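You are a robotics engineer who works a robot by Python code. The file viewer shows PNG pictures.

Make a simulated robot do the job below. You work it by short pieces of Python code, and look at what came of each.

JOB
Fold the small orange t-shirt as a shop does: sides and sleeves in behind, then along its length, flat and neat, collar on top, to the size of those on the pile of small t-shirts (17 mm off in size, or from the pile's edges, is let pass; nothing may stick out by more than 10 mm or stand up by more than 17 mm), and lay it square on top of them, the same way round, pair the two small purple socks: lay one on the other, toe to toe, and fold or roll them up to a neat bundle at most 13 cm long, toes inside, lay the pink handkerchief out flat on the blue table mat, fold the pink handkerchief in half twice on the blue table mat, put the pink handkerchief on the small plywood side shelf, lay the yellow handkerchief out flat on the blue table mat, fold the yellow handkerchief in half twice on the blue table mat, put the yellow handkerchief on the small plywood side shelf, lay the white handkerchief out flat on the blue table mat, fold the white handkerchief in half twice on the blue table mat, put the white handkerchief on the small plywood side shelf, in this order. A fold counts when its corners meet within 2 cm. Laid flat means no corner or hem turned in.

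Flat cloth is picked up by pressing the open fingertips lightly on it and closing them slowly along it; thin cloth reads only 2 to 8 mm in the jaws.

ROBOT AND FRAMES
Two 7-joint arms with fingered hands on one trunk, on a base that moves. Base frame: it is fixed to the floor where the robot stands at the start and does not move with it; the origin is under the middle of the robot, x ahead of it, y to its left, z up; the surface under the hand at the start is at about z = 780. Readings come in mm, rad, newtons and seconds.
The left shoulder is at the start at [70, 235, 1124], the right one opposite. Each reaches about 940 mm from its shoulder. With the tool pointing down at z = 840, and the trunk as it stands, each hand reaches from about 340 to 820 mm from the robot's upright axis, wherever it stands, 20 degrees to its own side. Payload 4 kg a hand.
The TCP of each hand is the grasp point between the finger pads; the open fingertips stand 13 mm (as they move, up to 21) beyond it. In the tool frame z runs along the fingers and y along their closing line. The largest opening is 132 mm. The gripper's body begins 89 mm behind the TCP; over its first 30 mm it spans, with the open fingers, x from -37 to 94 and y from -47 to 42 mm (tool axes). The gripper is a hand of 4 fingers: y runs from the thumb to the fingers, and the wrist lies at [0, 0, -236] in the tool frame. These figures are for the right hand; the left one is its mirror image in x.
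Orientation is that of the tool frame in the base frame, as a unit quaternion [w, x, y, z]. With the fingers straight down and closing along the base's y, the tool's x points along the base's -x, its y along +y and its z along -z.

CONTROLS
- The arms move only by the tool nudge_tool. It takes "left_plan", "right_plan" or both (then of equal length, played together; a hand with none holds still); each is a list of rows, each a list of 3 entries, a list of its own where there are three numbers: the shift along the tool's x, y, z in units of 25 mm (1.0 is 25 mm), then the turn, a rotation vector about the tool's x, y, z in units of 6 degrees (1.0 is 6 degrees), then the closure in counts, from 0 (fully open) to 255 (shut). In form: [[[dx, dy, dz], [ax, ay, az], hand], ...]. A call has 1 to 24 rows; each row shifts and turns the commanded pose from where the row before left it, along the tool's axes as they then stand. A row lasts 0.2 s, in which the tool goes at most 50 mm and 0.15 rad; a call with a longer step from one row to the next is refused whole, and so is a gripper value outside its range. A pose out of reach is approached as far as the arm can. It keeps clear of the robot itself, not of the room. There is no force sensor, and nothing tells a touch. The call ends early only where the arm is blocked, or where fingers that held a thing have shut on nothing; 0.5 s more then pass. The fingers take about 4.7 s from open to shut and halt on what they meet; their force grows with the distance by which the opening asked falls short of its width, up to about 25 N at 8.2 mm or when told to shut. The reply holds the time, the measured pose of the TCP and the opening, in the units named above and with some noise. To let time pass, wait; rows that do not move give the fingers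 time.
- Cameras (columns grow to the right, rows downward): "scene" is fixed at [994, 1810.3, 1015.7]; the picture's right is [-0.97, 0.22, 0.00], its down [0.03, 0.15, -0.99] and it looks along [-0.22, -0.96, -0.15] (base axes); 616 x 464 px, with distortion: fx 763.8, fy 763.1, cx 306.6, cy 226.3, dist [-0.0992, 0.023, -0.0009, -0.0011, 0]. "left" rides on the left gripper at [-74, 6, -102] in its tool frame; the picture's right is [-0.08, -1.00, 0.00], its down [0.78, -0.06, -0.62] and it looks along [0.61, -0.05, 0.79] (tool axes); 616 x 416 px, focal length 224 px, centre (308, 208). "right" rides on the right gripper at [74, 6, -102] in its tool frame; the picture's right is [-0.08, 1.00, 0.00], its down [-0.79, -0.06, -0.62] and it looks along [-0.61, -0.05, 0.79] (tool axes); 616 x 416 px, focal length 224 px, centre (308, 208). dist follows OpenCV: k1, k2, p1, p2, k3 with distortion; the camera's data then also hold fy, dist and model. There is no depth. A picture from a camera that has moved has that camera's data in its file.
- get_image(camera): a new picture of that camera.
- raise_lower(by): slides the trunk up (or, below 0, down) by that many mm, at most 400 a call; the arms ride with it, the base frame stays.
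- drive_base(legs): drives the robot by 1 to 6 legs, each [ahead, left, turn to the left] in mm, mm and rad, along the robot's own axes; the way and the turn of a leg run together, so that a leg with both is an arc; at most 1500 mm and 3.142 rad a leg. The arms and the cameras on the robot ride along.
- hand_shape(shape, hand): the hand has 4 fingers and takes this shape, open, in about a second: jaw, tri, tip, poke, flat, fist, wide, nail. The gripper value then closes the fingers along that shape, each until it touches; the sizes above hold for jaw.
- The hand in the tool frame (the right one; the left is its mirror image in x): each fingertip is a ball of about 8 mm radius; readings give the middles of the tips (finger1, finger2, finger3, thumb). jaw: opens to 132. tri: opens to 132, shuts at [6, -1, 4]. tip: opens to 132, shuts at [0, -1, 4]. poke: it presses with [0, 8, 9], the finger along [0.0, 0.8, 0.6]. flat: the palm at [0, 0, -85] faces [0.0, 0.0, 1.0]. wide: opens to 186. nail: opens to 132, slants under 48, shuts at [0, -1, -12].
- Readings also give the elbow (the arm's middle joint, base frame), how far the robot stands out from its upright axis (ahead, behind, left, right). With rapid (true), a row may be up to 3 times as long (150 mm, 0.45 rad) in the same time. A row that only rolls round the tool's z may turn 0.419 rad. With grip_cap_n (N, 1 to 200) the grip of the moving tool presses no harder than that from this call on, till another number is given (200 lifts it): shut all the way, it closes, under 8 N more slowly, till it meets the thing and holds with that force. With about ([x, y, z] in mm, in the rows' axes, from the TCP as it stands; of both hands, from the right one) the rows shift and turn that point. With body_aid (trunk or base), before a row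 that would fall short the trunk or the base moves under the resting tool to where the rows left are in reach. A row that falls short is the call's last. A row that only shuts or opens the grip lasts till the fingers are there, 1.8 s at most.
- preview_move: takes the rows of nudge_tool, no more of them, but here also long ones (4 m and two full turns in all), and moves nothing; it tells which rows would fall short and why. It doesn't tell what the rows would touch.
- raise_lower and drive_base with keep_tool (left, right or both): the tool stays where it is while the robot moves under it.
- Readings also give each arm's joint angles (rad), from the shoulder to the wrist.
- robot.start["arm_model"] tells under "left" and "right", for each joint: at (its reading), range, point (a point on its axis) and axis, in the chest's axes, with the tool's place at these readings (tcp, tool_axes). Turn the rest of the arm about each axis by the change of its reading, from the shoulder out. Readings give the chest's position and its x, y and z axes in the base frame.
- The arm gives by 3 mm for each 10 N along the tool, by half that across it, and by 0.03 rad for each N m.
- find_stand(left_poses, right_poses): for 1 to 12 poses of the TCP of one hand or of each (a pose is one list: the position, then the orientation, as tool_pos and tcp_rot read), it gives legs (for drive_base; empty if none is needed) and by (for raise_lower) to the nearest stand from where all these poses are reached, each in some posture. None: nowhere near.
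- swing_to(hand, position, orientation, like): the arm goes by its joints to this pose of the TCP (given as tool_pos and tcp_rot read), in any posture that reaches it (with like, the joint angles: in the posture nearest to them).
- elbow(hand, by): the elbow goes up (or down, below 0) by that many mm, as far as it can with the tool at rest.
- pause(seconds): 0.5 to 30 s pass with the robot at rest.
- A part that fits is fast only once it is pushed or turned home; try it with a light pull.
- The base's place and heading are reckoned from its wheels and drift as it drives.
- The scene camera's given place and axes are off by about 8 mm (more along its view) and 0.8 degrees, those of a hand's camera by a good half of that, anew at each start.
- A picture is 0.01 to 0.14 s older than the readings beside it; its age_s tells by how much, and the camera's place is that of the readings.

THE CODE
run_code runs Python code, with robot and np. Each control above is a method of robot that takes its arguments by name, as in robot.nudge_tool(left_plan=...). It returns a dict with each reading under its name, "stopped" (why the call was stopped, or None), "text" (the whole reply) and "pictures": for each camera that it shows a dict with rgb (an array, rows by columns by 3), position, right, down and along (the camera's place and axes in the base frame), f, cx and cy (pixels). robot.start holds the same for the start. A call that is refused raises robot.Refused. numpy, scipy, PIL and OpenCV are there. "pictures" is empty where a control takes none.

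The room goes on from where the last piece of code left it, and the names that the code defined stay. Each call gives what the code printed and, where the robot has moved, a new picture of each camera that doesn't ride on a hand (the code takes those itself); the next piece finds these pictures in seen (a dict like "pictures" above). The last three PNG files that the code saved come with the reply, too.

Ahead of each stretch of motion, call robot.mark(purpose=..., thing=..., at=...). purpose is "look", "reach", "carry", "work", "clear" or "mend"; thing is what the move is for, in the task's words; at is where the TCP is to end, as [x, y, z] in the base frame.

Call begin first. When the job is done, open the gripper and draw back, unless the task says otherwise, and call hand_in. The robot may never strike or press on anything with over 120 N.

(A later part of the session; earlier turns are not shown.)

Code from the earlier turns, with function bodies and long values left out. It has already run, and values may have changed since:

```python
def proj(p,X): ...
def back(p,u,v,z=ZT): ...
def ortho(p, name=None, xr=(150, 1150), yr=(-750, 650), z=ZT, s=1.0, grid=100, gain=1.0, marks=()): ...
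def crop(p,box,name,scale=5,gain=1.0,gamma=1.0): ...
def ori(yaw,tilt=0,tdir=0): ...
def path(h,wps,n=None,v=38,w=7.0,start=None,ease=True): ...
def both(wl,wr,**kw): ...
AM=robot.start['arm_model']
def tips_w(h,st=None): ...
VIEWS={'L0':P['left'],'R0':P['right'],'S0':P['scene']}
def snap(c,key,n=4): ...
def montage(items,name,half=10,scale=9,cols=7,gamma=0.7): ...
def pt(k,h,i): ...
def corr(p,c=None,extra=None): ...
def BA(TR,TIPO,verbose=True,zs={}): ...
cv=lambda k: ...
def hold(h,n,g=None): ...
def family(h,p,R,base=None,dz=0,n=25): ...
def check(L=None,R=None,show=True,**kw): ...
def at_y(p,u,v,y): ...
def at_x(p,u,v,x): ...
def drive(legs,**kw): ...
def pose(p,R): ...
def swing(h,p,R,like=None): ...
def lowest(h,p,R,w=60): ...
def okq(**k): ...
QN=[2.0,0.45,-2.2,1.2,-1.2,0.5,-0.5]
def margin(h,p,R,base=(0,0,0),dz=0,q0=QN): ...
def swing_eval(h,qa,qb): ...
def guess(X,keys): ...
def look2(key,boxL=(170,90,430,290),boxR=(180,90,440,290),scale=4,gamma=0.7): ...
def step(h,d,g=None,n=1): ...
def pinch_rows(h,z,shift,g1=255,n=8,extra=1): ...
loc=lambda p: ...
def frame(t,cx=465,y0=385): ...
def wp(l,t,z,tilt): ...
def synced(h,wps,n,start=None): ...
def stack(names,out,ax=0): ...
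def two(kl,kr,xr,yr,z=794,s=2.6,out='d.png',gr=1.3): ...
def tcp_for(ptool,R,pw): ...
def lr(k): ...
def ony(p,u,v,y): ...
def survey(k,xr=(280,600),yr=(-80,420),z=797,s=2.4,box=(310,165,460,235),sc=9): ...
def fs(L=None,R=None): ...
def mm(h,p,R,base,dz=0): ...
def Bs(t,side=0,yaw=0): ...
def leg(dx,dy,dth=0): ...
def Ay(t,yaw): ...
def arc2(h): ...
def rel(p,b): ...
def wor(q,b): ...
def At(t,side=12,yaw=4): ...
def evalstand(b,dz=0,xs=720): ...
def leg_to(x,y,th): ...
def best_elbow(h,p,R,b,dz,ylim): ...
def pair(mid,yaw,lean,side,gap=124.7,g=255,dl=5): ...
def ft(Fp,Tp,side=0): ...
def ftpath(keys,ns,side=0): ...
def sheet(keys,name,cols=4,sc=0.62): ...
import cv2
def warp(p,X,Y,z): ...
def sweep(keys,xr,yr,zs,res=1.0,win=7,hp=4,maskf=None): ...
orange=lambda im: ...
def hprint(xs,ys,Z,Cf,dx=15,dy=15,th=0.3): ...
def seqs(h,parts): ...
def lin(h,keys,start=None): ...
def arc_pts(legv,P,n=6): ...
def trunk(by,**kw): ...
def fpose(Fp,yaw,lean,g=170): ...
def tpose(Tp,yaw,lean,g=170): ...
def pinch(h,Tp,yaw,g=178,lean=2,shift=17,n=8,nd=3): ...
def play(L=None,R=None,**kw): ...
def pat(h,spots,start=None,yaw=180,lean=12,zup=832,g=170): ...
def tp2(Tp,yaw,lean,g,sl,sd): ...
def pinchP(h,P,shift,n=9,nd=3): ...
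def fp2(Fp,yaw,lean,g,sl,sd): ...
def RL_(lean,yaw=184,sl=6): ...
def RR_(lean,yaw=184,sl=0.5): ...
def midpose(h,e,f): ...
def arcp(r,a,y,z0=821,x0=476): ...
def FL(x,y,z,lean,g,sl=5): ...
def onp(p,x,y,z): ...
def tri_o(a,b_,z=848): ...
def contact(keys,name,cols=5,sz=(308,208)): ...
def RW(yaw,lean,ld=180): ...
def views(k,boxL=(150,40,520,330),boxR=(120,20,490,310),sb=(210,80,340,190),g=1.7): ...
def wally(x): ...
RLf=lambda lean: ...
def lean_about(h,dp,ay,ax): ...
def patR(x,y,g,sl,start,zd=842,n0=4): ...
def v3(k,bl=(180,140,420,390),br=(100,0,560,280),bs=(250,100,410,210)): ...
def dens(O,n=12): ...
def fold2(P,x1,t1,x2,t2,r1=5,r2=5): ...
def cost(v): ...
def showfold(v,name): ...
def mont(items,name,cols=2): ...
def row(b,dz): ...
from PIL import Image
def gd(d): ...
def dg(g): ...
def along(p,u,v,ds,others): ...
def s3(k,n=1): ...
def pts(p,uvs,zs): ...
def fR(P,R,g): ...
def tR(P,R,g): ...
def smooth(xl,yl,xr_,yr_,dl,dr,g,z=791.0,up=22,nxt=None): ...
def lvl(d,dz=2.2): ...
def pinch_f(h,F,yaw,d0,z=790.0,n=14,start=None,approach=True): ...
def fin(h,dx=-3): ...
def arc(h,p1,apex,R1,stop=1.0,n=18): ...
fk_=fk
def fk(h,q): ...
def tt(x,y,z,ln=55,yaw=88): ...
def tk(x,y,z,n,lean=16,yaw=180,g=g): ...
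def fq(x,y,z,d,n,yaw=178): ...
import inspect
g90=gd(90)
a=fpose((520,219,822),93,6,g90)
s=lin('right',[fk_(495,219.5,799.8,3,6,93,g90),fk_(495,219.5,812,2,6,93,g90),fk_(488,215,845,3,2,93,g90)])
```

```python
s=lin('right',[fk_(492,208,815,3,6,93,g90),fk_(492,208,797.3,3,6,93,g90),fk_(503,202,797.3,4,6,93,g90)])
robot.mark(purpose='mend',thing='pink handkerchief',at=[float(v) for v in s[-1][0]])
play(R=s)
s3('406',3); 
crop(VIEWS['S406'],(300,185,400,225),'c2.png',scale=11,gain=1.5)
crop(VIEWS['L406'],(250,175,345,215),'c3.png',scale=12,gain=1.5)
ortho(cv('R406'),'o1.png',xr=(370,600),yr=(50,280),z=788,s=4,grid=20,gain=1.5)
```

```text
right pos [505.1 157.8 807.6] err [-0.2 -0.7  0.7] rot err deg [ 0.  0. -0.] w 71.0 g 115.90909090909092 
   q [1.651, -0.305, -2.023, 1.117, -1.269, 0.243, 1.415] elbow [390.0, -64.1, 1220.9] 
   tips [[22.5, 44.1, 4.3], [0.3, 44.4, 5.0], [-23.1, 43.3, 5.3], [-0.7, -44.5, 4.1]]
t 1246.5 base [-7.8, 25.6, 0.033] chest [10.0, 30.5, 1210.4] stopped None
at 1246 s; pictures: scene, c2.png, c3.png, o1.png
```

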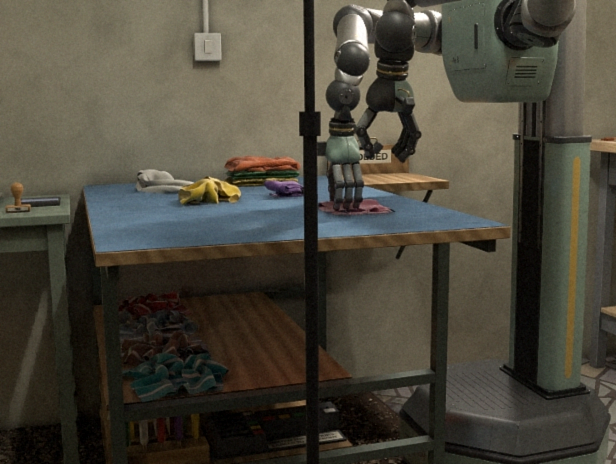

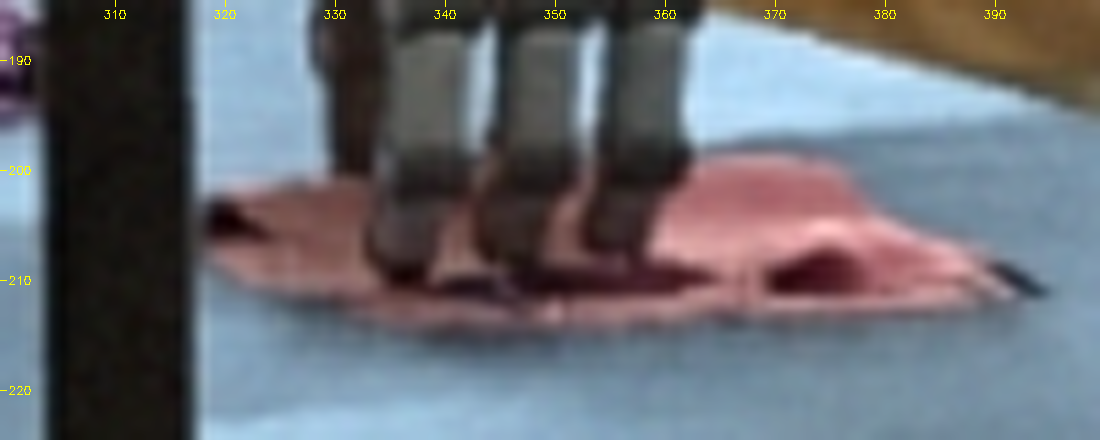

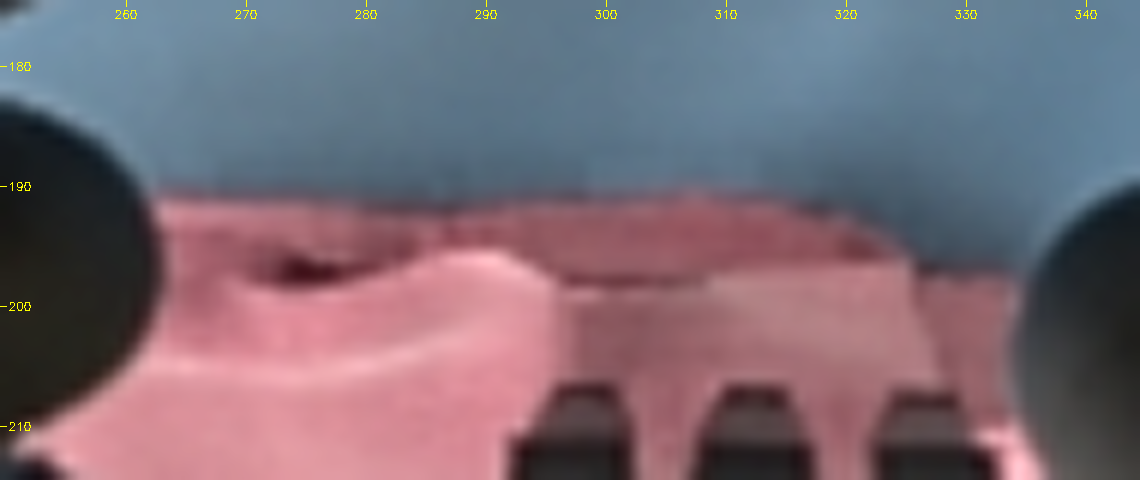

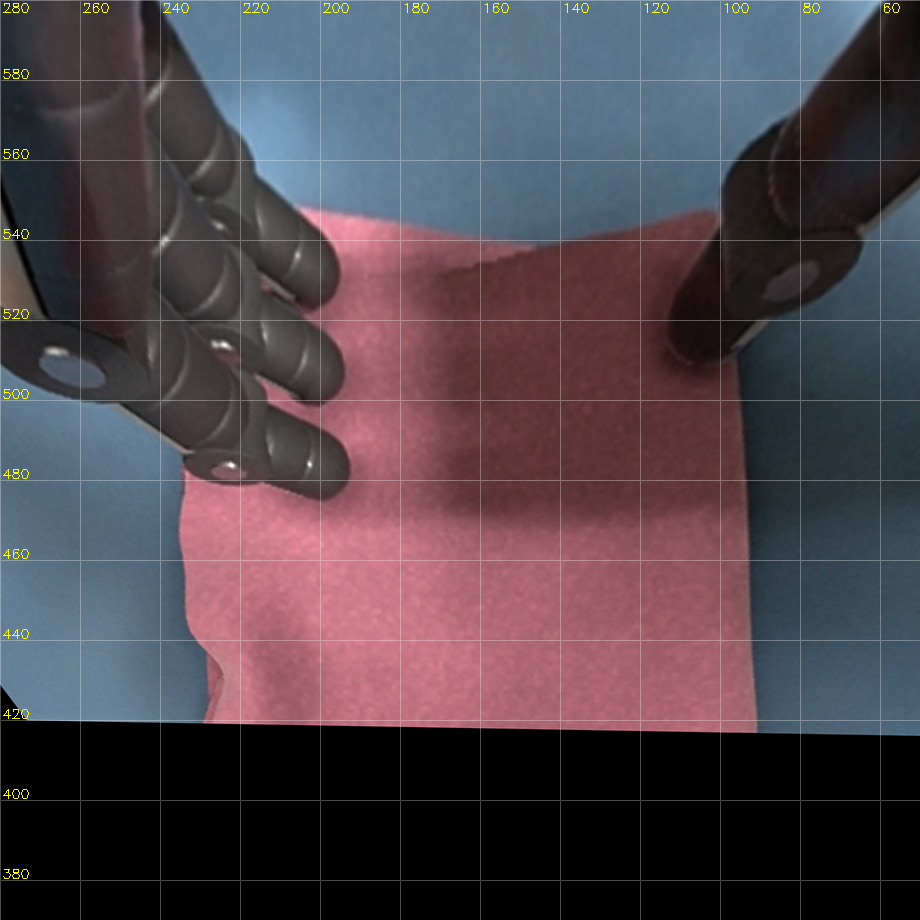

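```python
s=lin('right',[fk_(493,208,798,2,6,93,g90),fk_(493,208,794.6,2,6,93,g90),fk_(493,208,794.6,1,6,93,g90),fk_(504,202,794.6,4,6,93,g90)])
robot.mark(purpose='mend',thing='pink handkerchief',at=[float(v) for v in s[-1][0]])
play(R=s)
s3('407',3); 
crop(VIEWS['S407'],(300,185,400,225),'c2.png',scale=11,gain=1.5)
crop(VIEWS['L407'],(250,175,345,215),'c3.png',scale=12,gain=1.5)
ortho(cv('R407'),'o1.png',xr=(370,600),yr=(50,280),z=788,s=4,grid=20,gain=1.5)
```

```text
right pos [506.5 157.5 805. ] err [ 0.2 -1.   0.8] rot err deg [ 0.  -0.1 -0. ] w 71.0 g 115.90909090909092 
   q [1.642, -0.307, -2.025, 1.105, -1.269, 0.241, 1.408] elbow [389.9, -63.0, 1219.1] 
   tips [[22.5, 44.1, 4.3], [0.3, 44.4, 5.0], [-23.1, 43.3, 5.3], [-0.7, -44.5, 4.1]]
t 1248.7 base [-7.8, 25.6, 0.033] chest [10.0, 30.4, 1210.4] stopped None
at 1249 s; pictures: scene, c2.png, c3.png, o1.png
```

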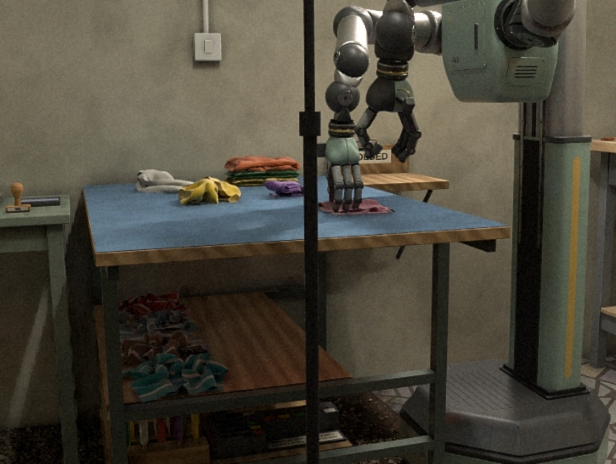

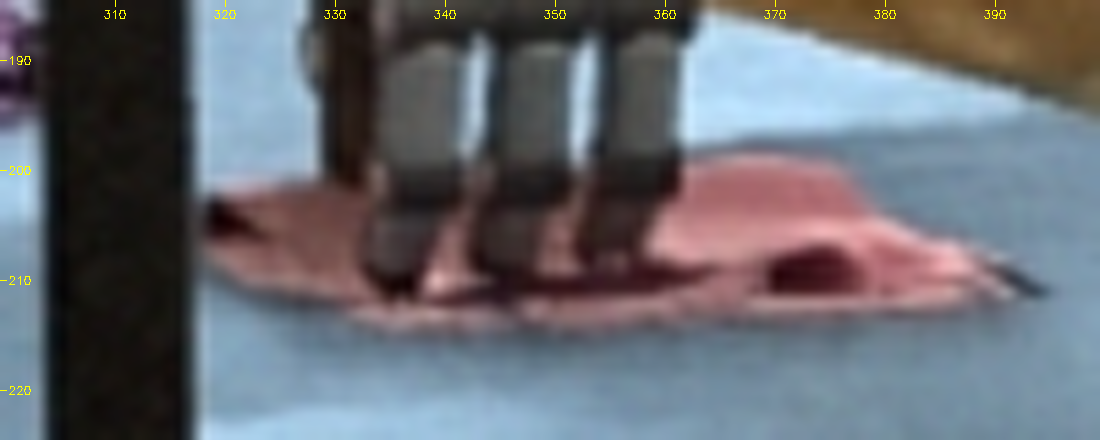

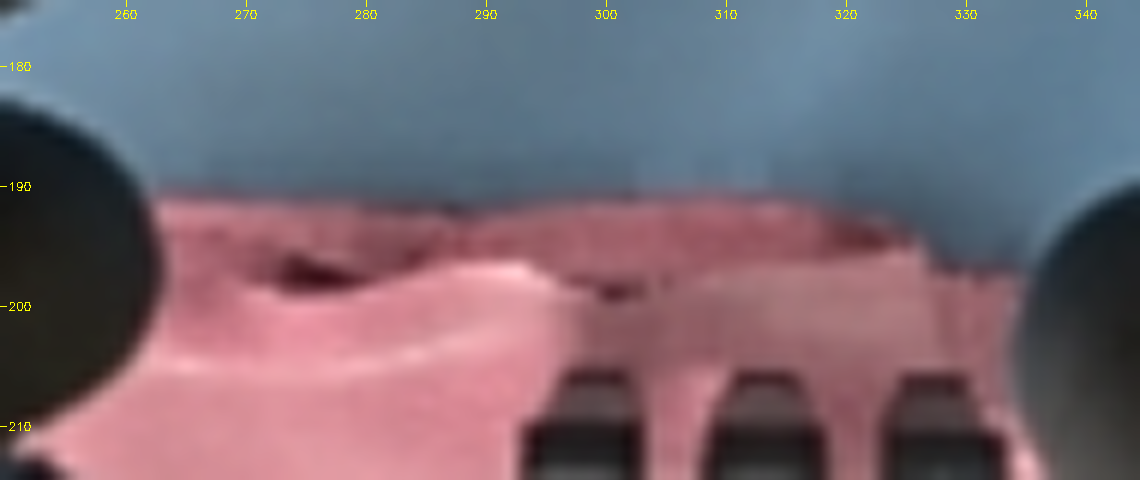

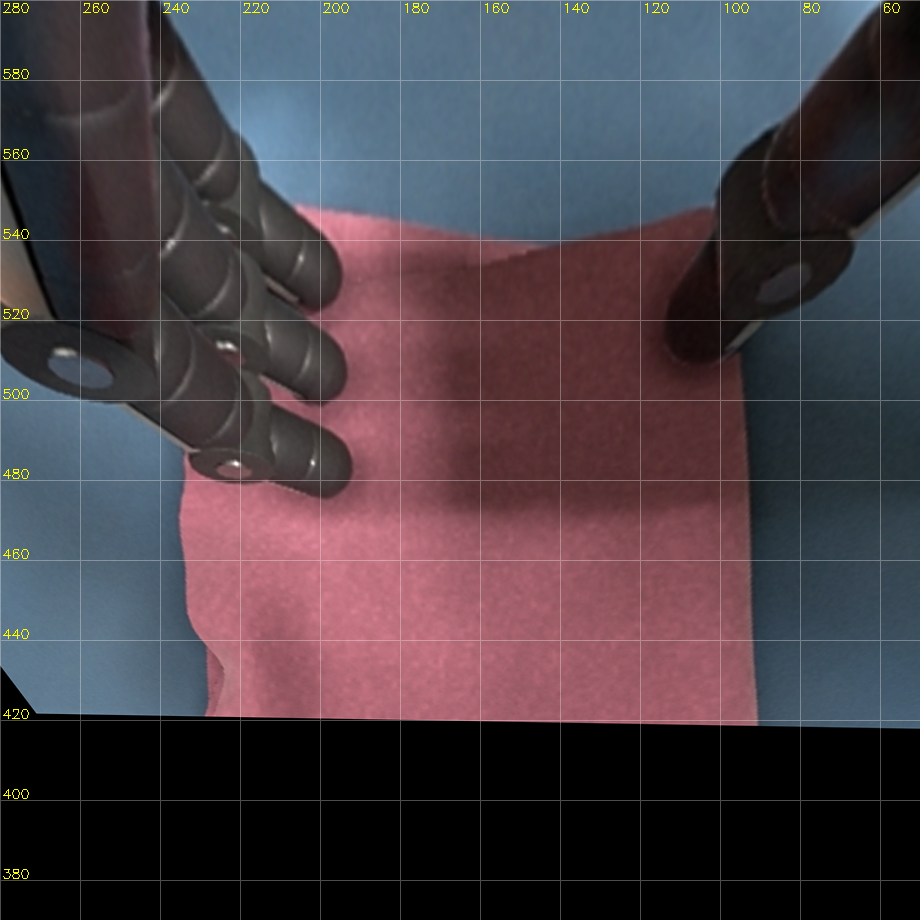

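```python
s=lin('right',[fk_(502,203,799,1,6,93,g90),fk_(493,208,799,1,6,93,g90),fk_(493,208,792.3,2,6,93,g90),fk_(493,208,792.3,1,6,93,g90),fk_(503,202,792.3,4,6,93,g90)])
robot.mark(purpose='mend',thing='pink handkerchief',at=[float(v) for v in s[-1][0]])
play(R=s)
s3('408',3); 
crop(VIEWS['S408'],(300,185,400,225),'c2.png',scale=11,gain=1.5)
crop(VIEWS['L408'],(250,175,345,215),'c3.png',scale=12,gain=1.5)
ortho(cv('R408'),'o1.png',xr=(370,600),yr=(50,280),z=788,s=4,grid=20,gain=1.5)
```

```text
right pos [505.7 158.2 803.4] err [ 0.4 -0.3  1.5] rot err deg [ 0.3 -0.1  0.1] w 71.8 g 115.90909090909092 
   q [1.637, -0.304, -2.021, 1.107, -1.269, 0.232, 1.407] elbow [390.0, -64.0, 1217.0] 
   tips [[22.5, 44.1, 4.3], [-0.4, 45.7, 4.7], [-22.9, 43.3, 4.9], [-0.7, -44.5, 4.1]]
t 1250.9 base [-7.8, 25.6, 0.033] chest [9.7, 30.4, 1210.4] stopped None
at 1251 s; pictures: scene, c2.png, c3.png, o1.png
```

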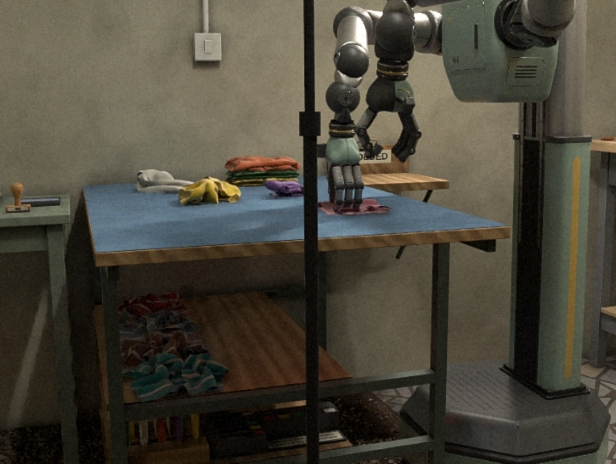

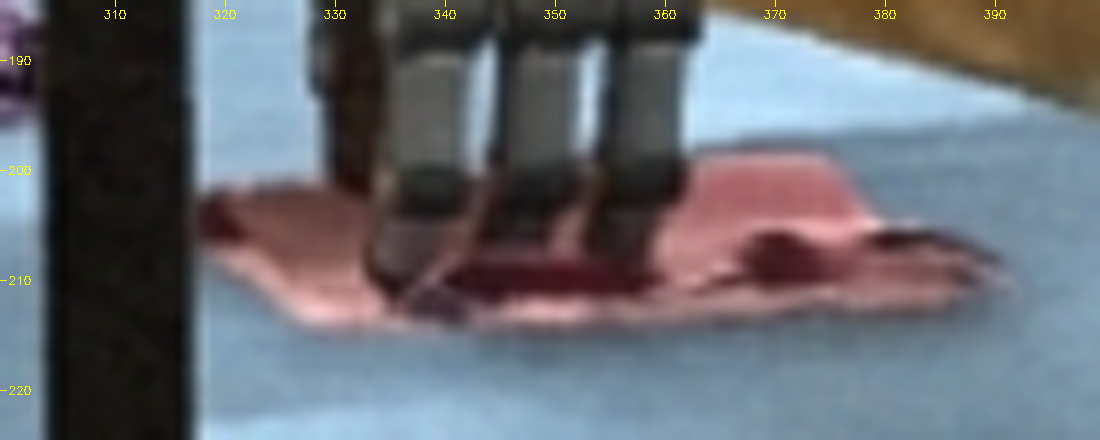

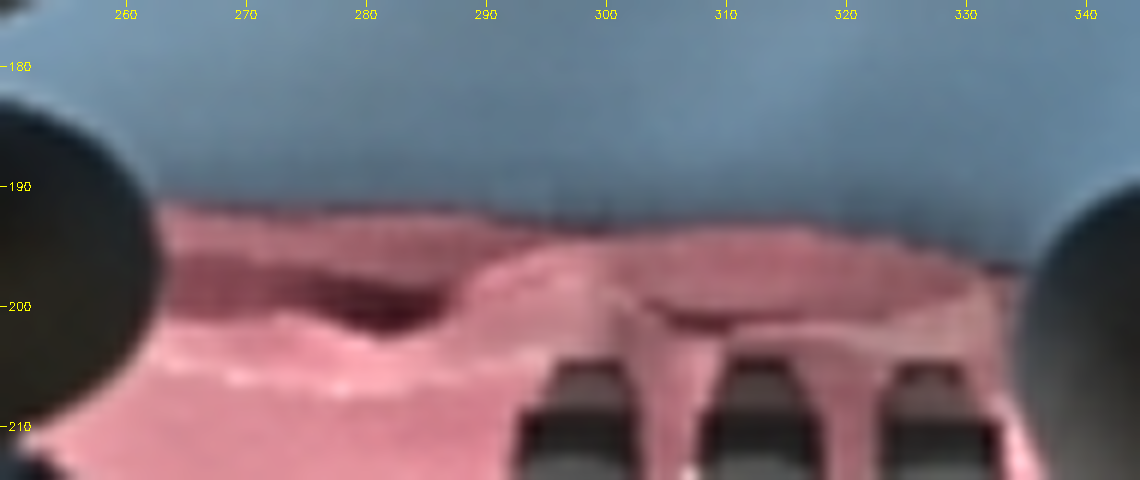

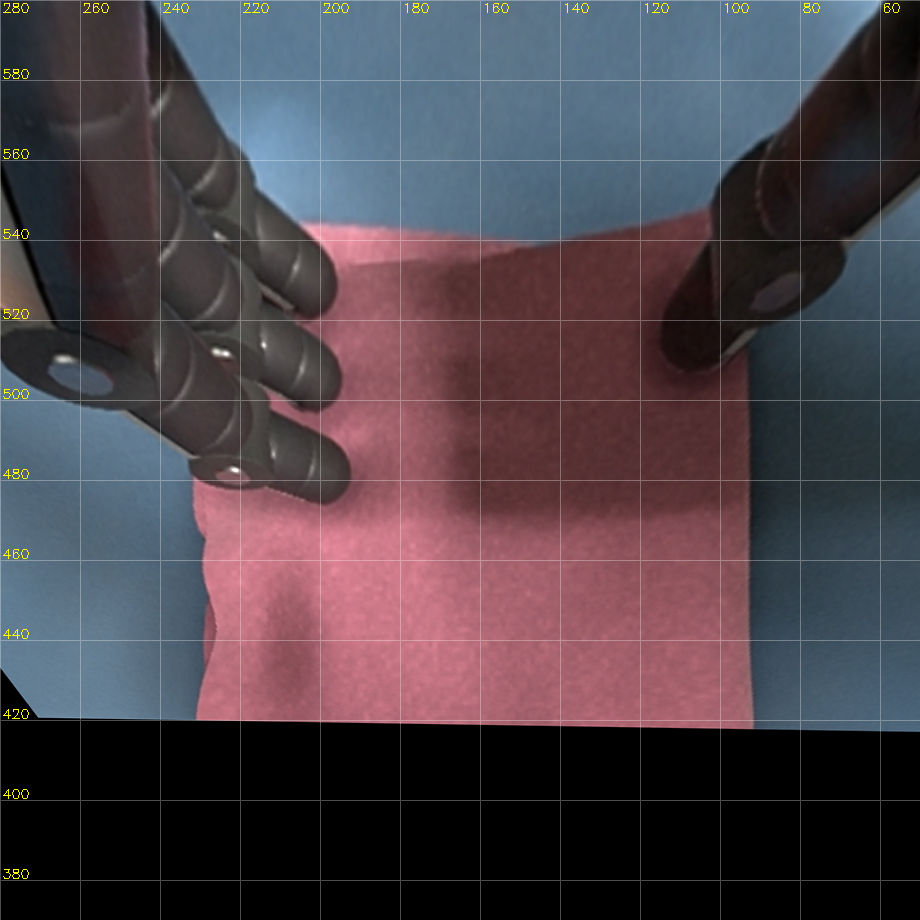

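```python
a=fpose((503,202,812),93,5,g90)
s=lin('right',[a+(2,)])+path('right',[fpose((490,200,850),93,2,g90),fpose((476,185,872),93,0,g90)],n=6,start=a)
robot.mark(purpose='reach',thing='pink handkerchief',at=[float(v) for v in s[-1][0]])
play(R=s)
s3('409',5); 
crop(VIEWS['S409'],(300,185,400,225),'c2.png',scale=11,gain=1.5)
crop(VIEWS['L409'],(250,175,345,215),'c3.png',scale=12,gain=1.5)
ortho(cv('R409'),'o1.png',xr=(370,600),yr=(50,280),z=788,s=4,grid=20,gain=1.5)
```

```text
right pos [478.3 140.4 877.7] err [-0.  -0.4  0.7] rot err deg [ 0.  -0.  -0.1] w 71.8 g 115.90909090909092 
   q [1.808, -0.099, -1.911, 1.496, -1.223, 0.25, 1.585] elbow [405.0, -130.1, 1279.1] 
   tips [[22.5, 44.1, 4.3], [0.2, 43.9, 6.0], [-22.9, 43.3, 4.9], [-0.7, -44.5, 4.1]]
t 1253.0 base [-7.8, 25.6, 0.033] chest [9.7, 30.2, 1209.7] stopped None
at 1253 s; pictures: scene, c2.png, c3.png, o1.png
```

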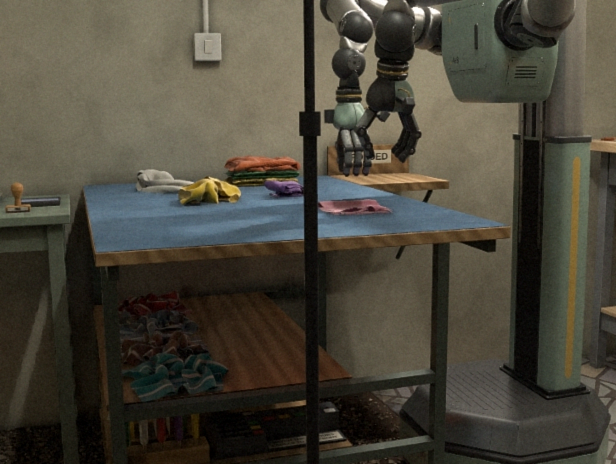

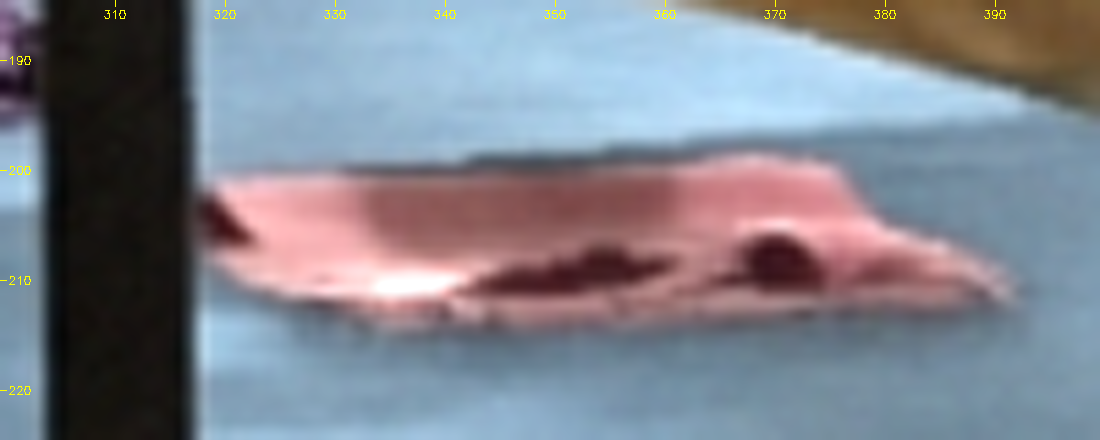

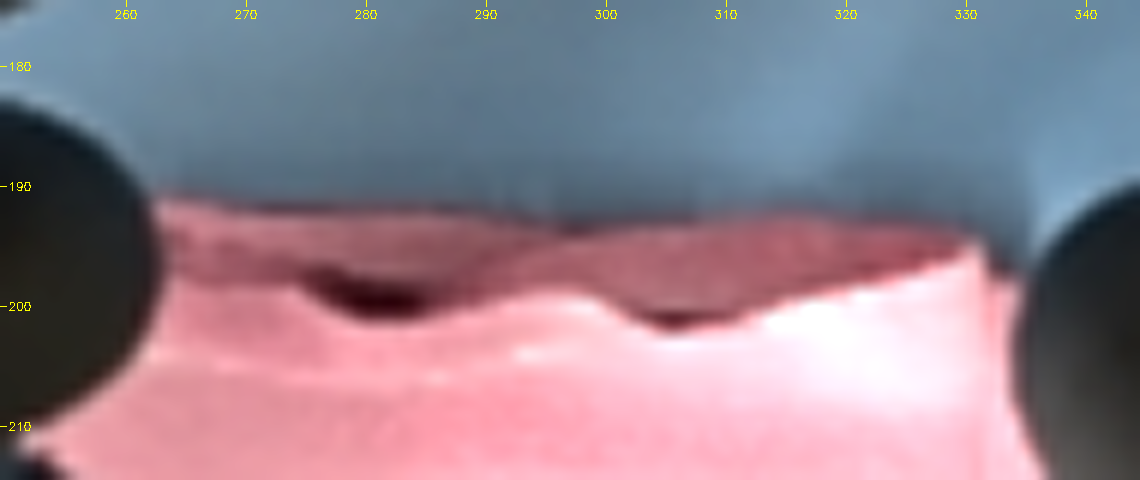

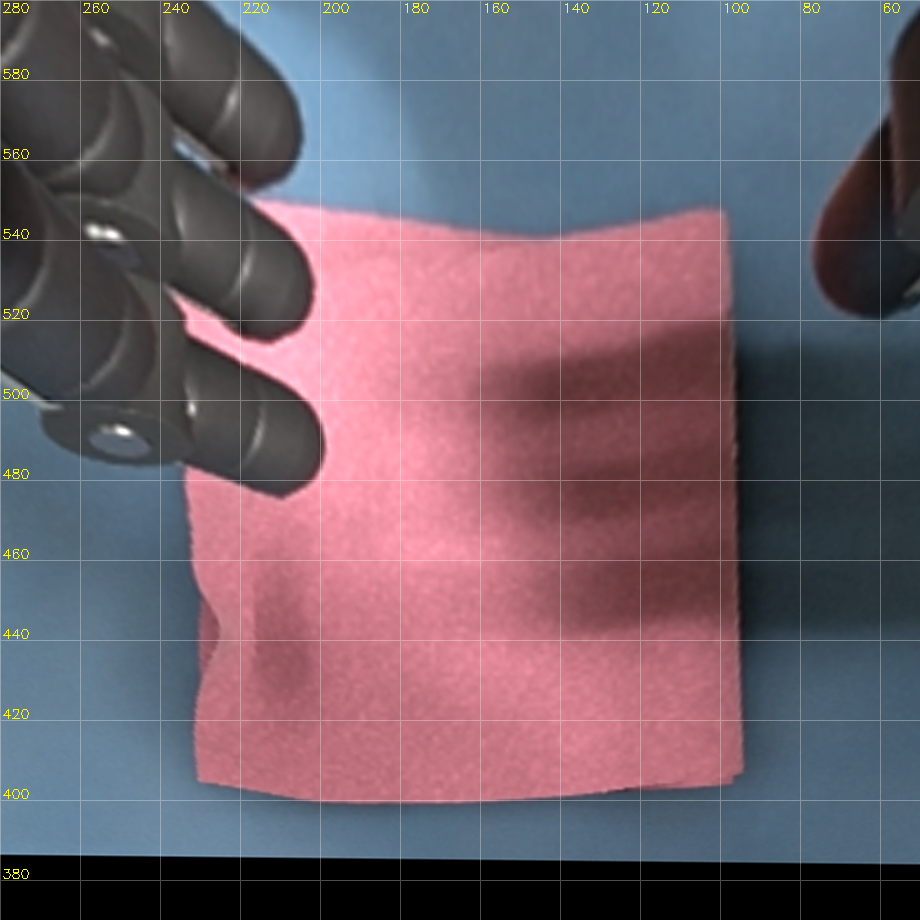

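```python
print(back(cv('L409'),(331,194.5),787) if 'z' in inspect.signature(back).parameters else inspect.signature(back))
a=fpose((497,207,812),93,6,g90)
s=path('right',[a],n=5)+lin('right',[fk_(497,207,792.3,3,6,93,g90),fk_(497,207,792.3,1,6,93,g90),fk_(507,202,792.3,4,6,93,g90),fk_(507,202,792.3,1,6,93,g90),fk_(507,202,812,2,5,93,g90)],start=a)
s+=path('right',[fpose((492,178,848),93,2,g90),fpose((476,150,868),93,0,g90)],n=6,start=s[-1])
robot.mark(purpose='work',thing='pink handkerchief',at=[507,158,803])
play(R=s)
s3('410',5); 
crop(VIEWS['S410'],(300,185,400,225),'c2.png',scale=11,gain=1.5)
crop(VIEWS['L410'],(250,175,345,215),'c3.png',scale=12,gain=1.5)
ortho(cv('R410'),'o1.png',xr=(370,600),yr=(50,280),z=788,s=4,grid=20,gain=1.5)
```

```text
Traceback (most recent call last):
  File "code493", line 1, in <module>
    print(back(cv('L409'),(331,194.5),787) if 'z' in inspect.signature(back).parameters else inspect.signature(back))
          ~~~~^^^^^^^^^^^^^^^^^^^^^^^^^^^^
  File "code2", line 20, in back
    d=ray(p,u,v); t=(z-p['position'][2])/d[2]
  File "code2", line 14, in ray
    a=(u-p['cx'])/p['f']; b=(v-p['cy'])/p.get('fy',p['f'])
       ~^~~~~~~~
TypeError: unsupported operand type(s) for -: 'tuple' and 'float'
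at 1253 s; pictures: none, as the robot has not moved
```

```python
print(back(cv('L409'),331,194.5,787))
a=fpose((497,207,812),93,6,g90)
s=path('right',[a],n=5)+lin('right',[fk_(497,207,792.3,3,6,93,g90),fk_(497,207,792.3,1,6,93,g90),fk_(507,202,792.3,4,6,93,g90),fk_(507,202,792.3,1,6,93,g90),fk_(507,202,812,2,5,93,g90)],start=a)
s+=path('right',[fpose((492,178,848),93,2,g90),fpose((476,150,868),93,0,g90)],n=6,start=s[-1])
robot.mark(purpose='work',thing='pink handkerchief',at=[507,158,803])
play(R=s)
s3('410',5); 
crop(VIEWS['S410'],(300,185,400,225),'c2.png',scale=11,gain=1.5)
crop(VIEWS['L410'],(250,175,345,215),'c3.png',scale=12,gain=1.5)
ortho(cv('R410'),'o1.png',xr=(370,600),yr=(50,280),z=788,s=4,grid=20,gain=1.5)
```

```text
[528.5 232.2 787. ]
right pos [478.1 104.3 874.1] err [-0.2 -1.5  1.1] rot err deg [-0.2 -0.1 -0.3] w 72.4 g 115.90909090909092 
   q [1.798, 0.0, -1.913, 1.6, -1.223, 0.201, 1.587] elbow [410.9, -165.0, 1278.9] 
   tips [[23.1, 44.3, 5.6], [0.7, 44.4, 5.4], [-22.9, 43.3, 4.9], [-0.7, -44.5, 4.1]]
t 1257.8 base [-7.8, 25.6, 0.033] chest [10.1, 29.9, 1212.8] stopped None
at 1258 s; pictures: scene, c2.png, c3.png, o1.png
```

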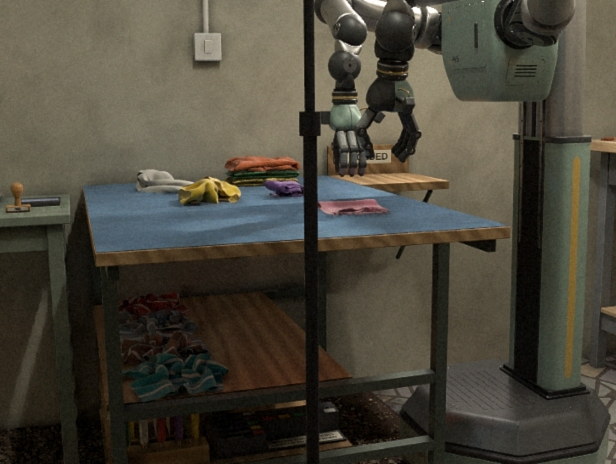

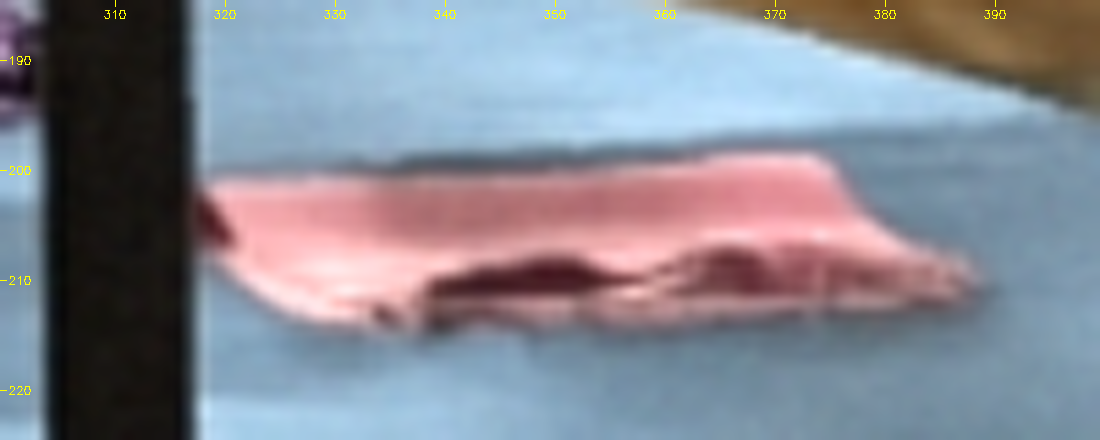

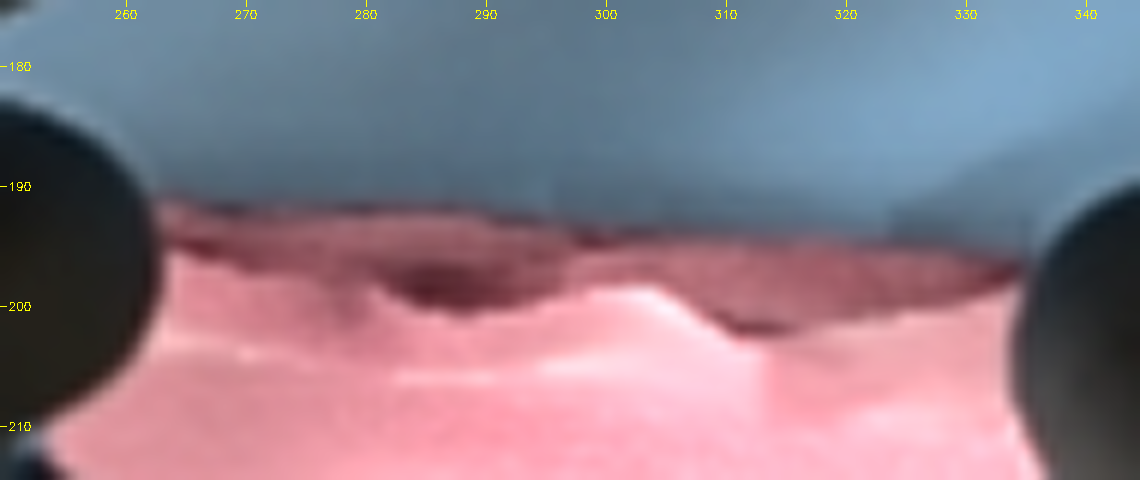

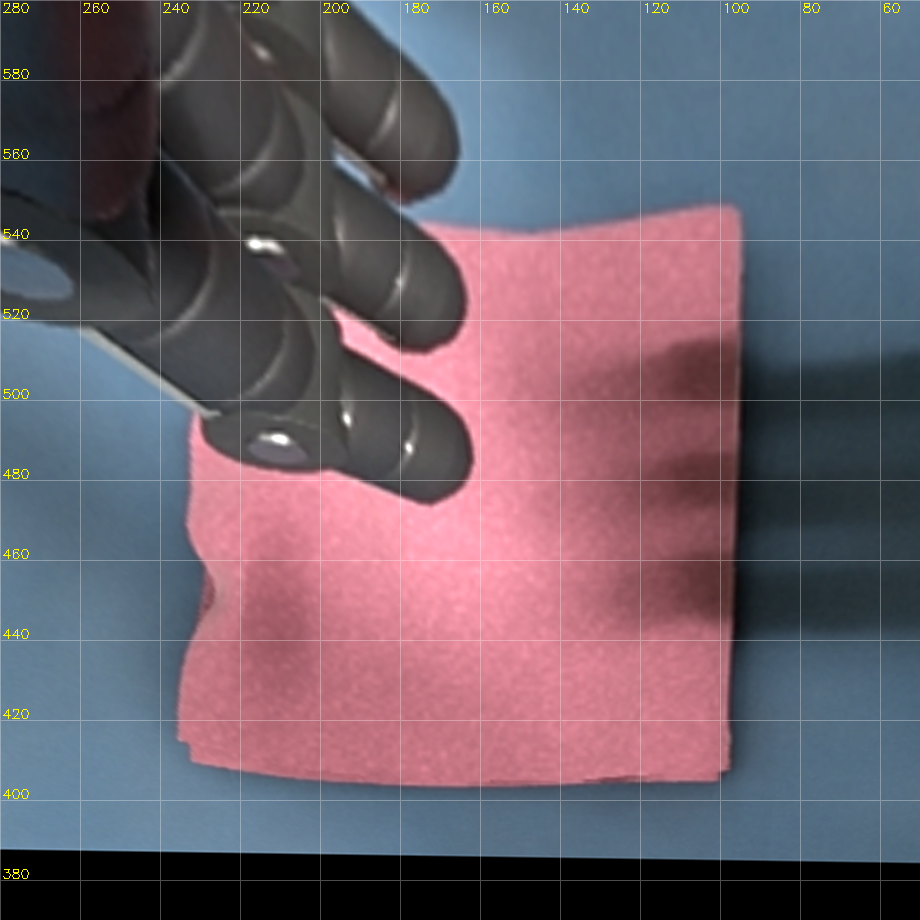

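```python
print([k for k in VIEWS.keys()][:60], len(VIEWS))
# which stored views see the shelf best
best=[]
for k,v in VIEWS.items():
    if k[0] in 'RL' or 'right' in k:
        try:
            c=cv(k); P=np.array([[110,-365,783],[315,-365,783],[315,-672,783],[110,-672,783.]])
            uv=proj(c,P)
            if np.isfinite(uv).all() and (uv[:,0]>0).all() and (uv[:,0]<616).all() and (uv[:,1]>0).all() and (uv[:,1]<416).all():
                best.append((cv2.contourArea(uv.astype(np.float32)),k,uv.mean(0).round()))
        except Exception as e: pass
best.sort(key=lambda t:-t[0]); print(best[:15])
```

```text
['L0', 'R0', 'S0', 'R1', 'S1', 'R2', 'S2', 'R3', 'S3', 'L4', 'L5', 'S5', 'R7', 'S7', 'L7', 'S8', 'R8', 'L8', 'R9', 'L10', 'R10', 'L11', 'R11', 'L12', 'R12', 'L13', 'R13', 'S13', 'L14', 'R14', 'S14', 'L15', 'R15', 'S15', 'R16', 'S16', 'R17', 'R18', 'R19', 'S19', 'R20', 'R21', 'R22', 'L23', 'R23', 'S23', 'R24', 'S24', 'R25', 'R26', 'S26', 'L27', 'R27', 'S27', 'R28', 'S28', 'L28', 'R29', 'L29', 'R30'] 855
[(36852.84624778014, 'R154', array([393., 268.])), (35513.041371960775, 'R138', array([386., 274.])), (35307.45455134278, 'L88', array([179., 155.])), (34336.4176666697, 'R162', array([305., 252.])), (34109.51059916659, 'L86', array([152., 125.])), (31922.199591967044, 'R151', array([320., 261.])), (31791.753576132498, 'R156', array([256., 271.])), (31590.877439232892, 'R153', array([322., 267.])), (30740.421460341895, 'R163', array([328., 262.])), (29971.644884457208, 'L133', array([185., 141.])), (29743.99259476643, 'R132', array([283., 212.])), (29346.571980659384, 'L134', array([409., 240.])), (28536.495323349256, 'R150', array([276., 267.])), (27585.309873774415, 'R144', array([314., 258.])), (26509.557233764237, 'L145', array([213., 158.]))]
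at 1258 s; pictures: none, as the robot has not moved
```

```python
late=[b for b in best if b[1][1:].isdigit() and int(b[1][1:])>=250][:8]; print(late)
ks=['R154','R162']+[b[1] for b in late[:2]]
for i,k in enumerate(ks): ortho(cv(k),f'_m{i}.png',xr=(60,520),yr=(-740,-280),z=783,s=1.4,grid=50,gain=1.2)
ims=[np.array(Image.open(f'_m{i}.png')) for i in range(len(ks))]
while len(ims)<4: ims.append(ims[0]*0)
Image.fromarray(np.vstack([np.hstack(ims[:2]),np.hstack(ims[2:4])])).save('m.png')
print(AM['right']['range'])
B=(-7.8,25.6,0.033)
q=np.array([1.798, 0.0, -1.913, 1.6, -1.223, 0.201, 1.587])
for yaw in (5,):
  for tilt in (0,20,35):
    for P in ((135,-595,800),(135,-518,800),(135,-441,800),(290,-595,930),(290,-441,930)):
        m,qq,el=margin('right',P,ori(yaw,tilt,yaw+180),base=B,dz=0,q0=QN)
        print(yaw,tilt,P,round(m,2),qq.round(2),el.round())
```

```text
[(3778.5596402077936, 'L340', array([200., 382.])), (2632.7252131123096, 'L339', array([256., 331.])), (2367.0494752689265, 'L318', array([205., 364.])), (2313.274570247857, 'L348', array([202., 373.])), (2313.274570247857, 'L349', array([202., 373.])), (2022.6772663218435, 'L316', array([186., 263.])), (1888.0662887163344, 'L315', array([179.,  42.])), (1830.127766231104, 'L314', array([177.,  43.]))]
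[[-1.15192, 2.96706], [-0.40143, 2.56563], [-2.56563, 2.56563], [0.03491, 2.51327], [-1.46608, 1.46608], [-2.00713, 2.00713], [-3.00197, 3.00197]]
5 0 (135, -595, 800) 0.35 [ 1.2  2.2 -1.8  2.  -1.   0.   1.3] [ -82. -512. 1275.]
5 0 (135, -518, 800) 0.27 [ 1.1  2.2 -1.8  2.2 -0.9 -0.1  1.4] [ -77. -508. 1299.]
5 0 (135, -441, 800) 0.06 [ 1.2  2.2 -1.9  2.5 -1.  -0.3  1.6] [ -93. -507. 1268.]
5 0 (290, -595, 930) 0.35 [ 0.6  2.1 -0.9  1.9 -1.1  0.3  1.6] [  31. -527. 1349.]
5 0 (290, -441, 930) 0.13 [ 0.5  2.1 -0.7  2.4 -1.1  0.2  2.1] [  42. -525. 1356.]
5 20 (135, -595, 800) 0.35 [ 0.6  1.9 -1.4  1.9 -1.1  0.1  1.5] [  45. -547. 1295.]
5 20 (135, -518, 800) 0.35 [ 0.5  1.9 -1.3  2.1 -1.1 -0.   1.8] [  50. -547. 1298.]
5 20 (135, -441, 800) 0.16 [ 0.4  1.9 -1.1  2.4 -1.1 -0.1  2. ] [  77. -550. 1291.]
5 20 (290, -595, 930) -1.19 [ 2.1  1.3 -2.6  1.3 -1.5  0.2  1.4] [ 198. -538. 1240.]
5 20 (290, -441, 930) -0.84 [ 2.3  1.2 -2.6  2.1 -1.5  0.3  2.2] [ 221. -521. 1284.]
5 35 (135, -595, 800) -0.59 [ 1.8  1.5 -2.6  1.5 -1.5  0.   1.5] [ 133. -555. 1192.]
5 35 (135, -518, 800) -0.58 [ 1.8  1.5 -2.6  1.8 -1.5 -0.   1.8] [ 139. -554. 1194.]
5 35 (135, -441, 800) -0.35 [ 1.9  1.4 -2.6  2.1 -1.5  0.   2.1] [ 156. -551. 1200.]
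5 35 (290, -595, 930) -1.45 [ 1.9  1.2 -2.6  1.3 -1.5  0.3  1.5] [ 241. -520. 1235.]
5 35 (290, -441, 930) -0.88 [ 2.1  1.  -2.6  1.9 -1.5  0.5  2.2] [ 270. -492. 1291.]
at 1258 s; pictures: _m2.png, _m3.png, m.png
```

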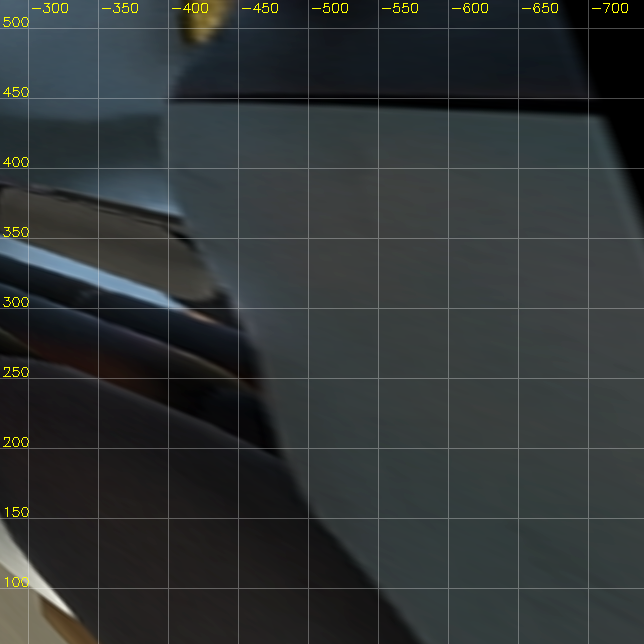

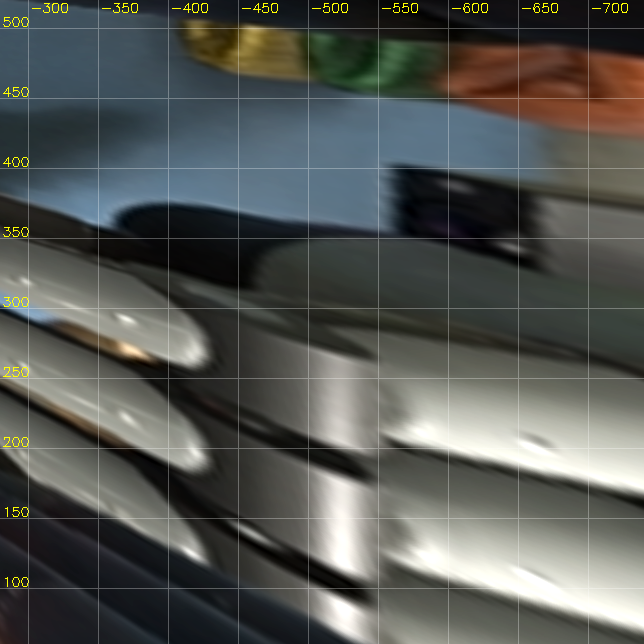

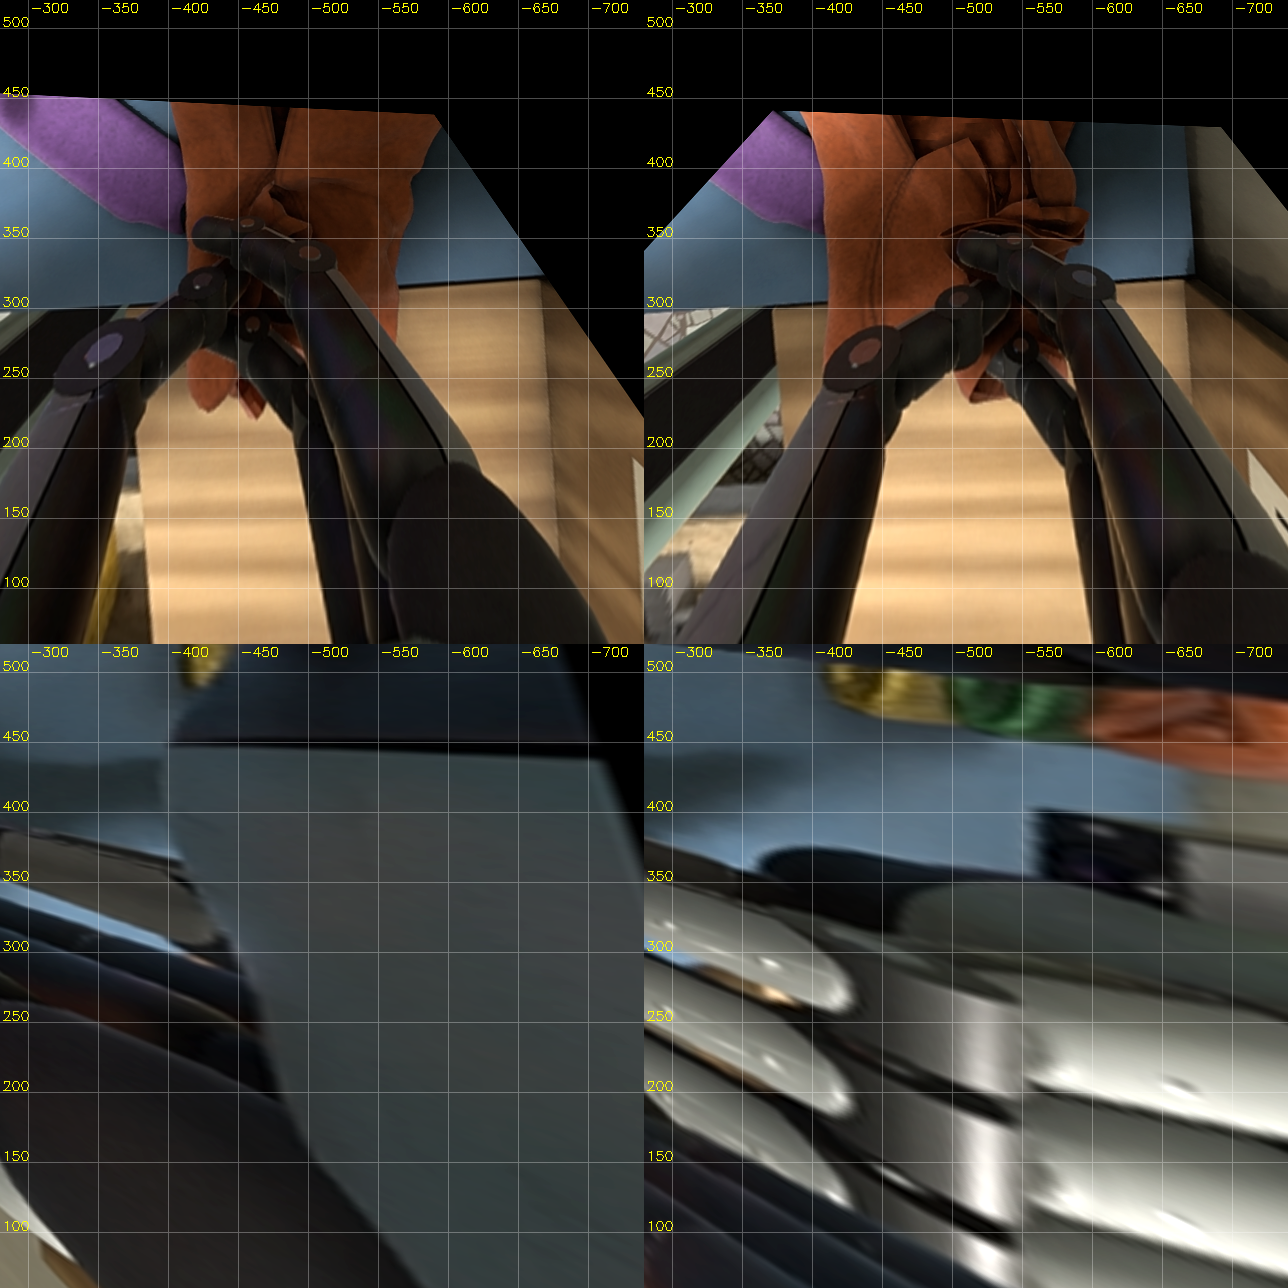

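```python
crop(VIEWS['S410'],(315,135,465,205),'c2.png',scale=8,gain=1.2)
ks=['L88','L86','L133','R132','L134','L145']
for i,k in enumerate(ks): ortho(cv(k),f'_m{i}.png',xr=(-100,400),yr=(-740,-280),z=783,s=1.0,grid=50,gain=1.2)
ims=[np.array(Image.open(f'_m{i}.png')) for i in range(len(ks))]
Image.fromarray(np.vstack([np.hstack(ims[:3]),np.hstack(ims[3:6])])).save('m.png')
for P in ((110,-385,783),(60,-390,783),(0,-395,783),(300,-370,783),(320,-668,783),(110,-685,783),(110,-685,884),(20,-692,884)): print(P,proj(cv('S410'),np.array(P,float)))
```

```text
(110, -385, 783) [415.1 181.3]
(60, -390, 783) [429.5 180.6]
(0, -395, 783) [446.6 179.8]
(300, -370, 783) [358.  183.9]
(320, -668, 783) [325.7 175.5]
(110, -685, 783) [382.9 173.1]
(110, -685, 884) [382.9 143.9]
(20, -692, 884) [406.6 143.3]
at 1258 s; pictures: _m4.png, _m5.png, m.png
```

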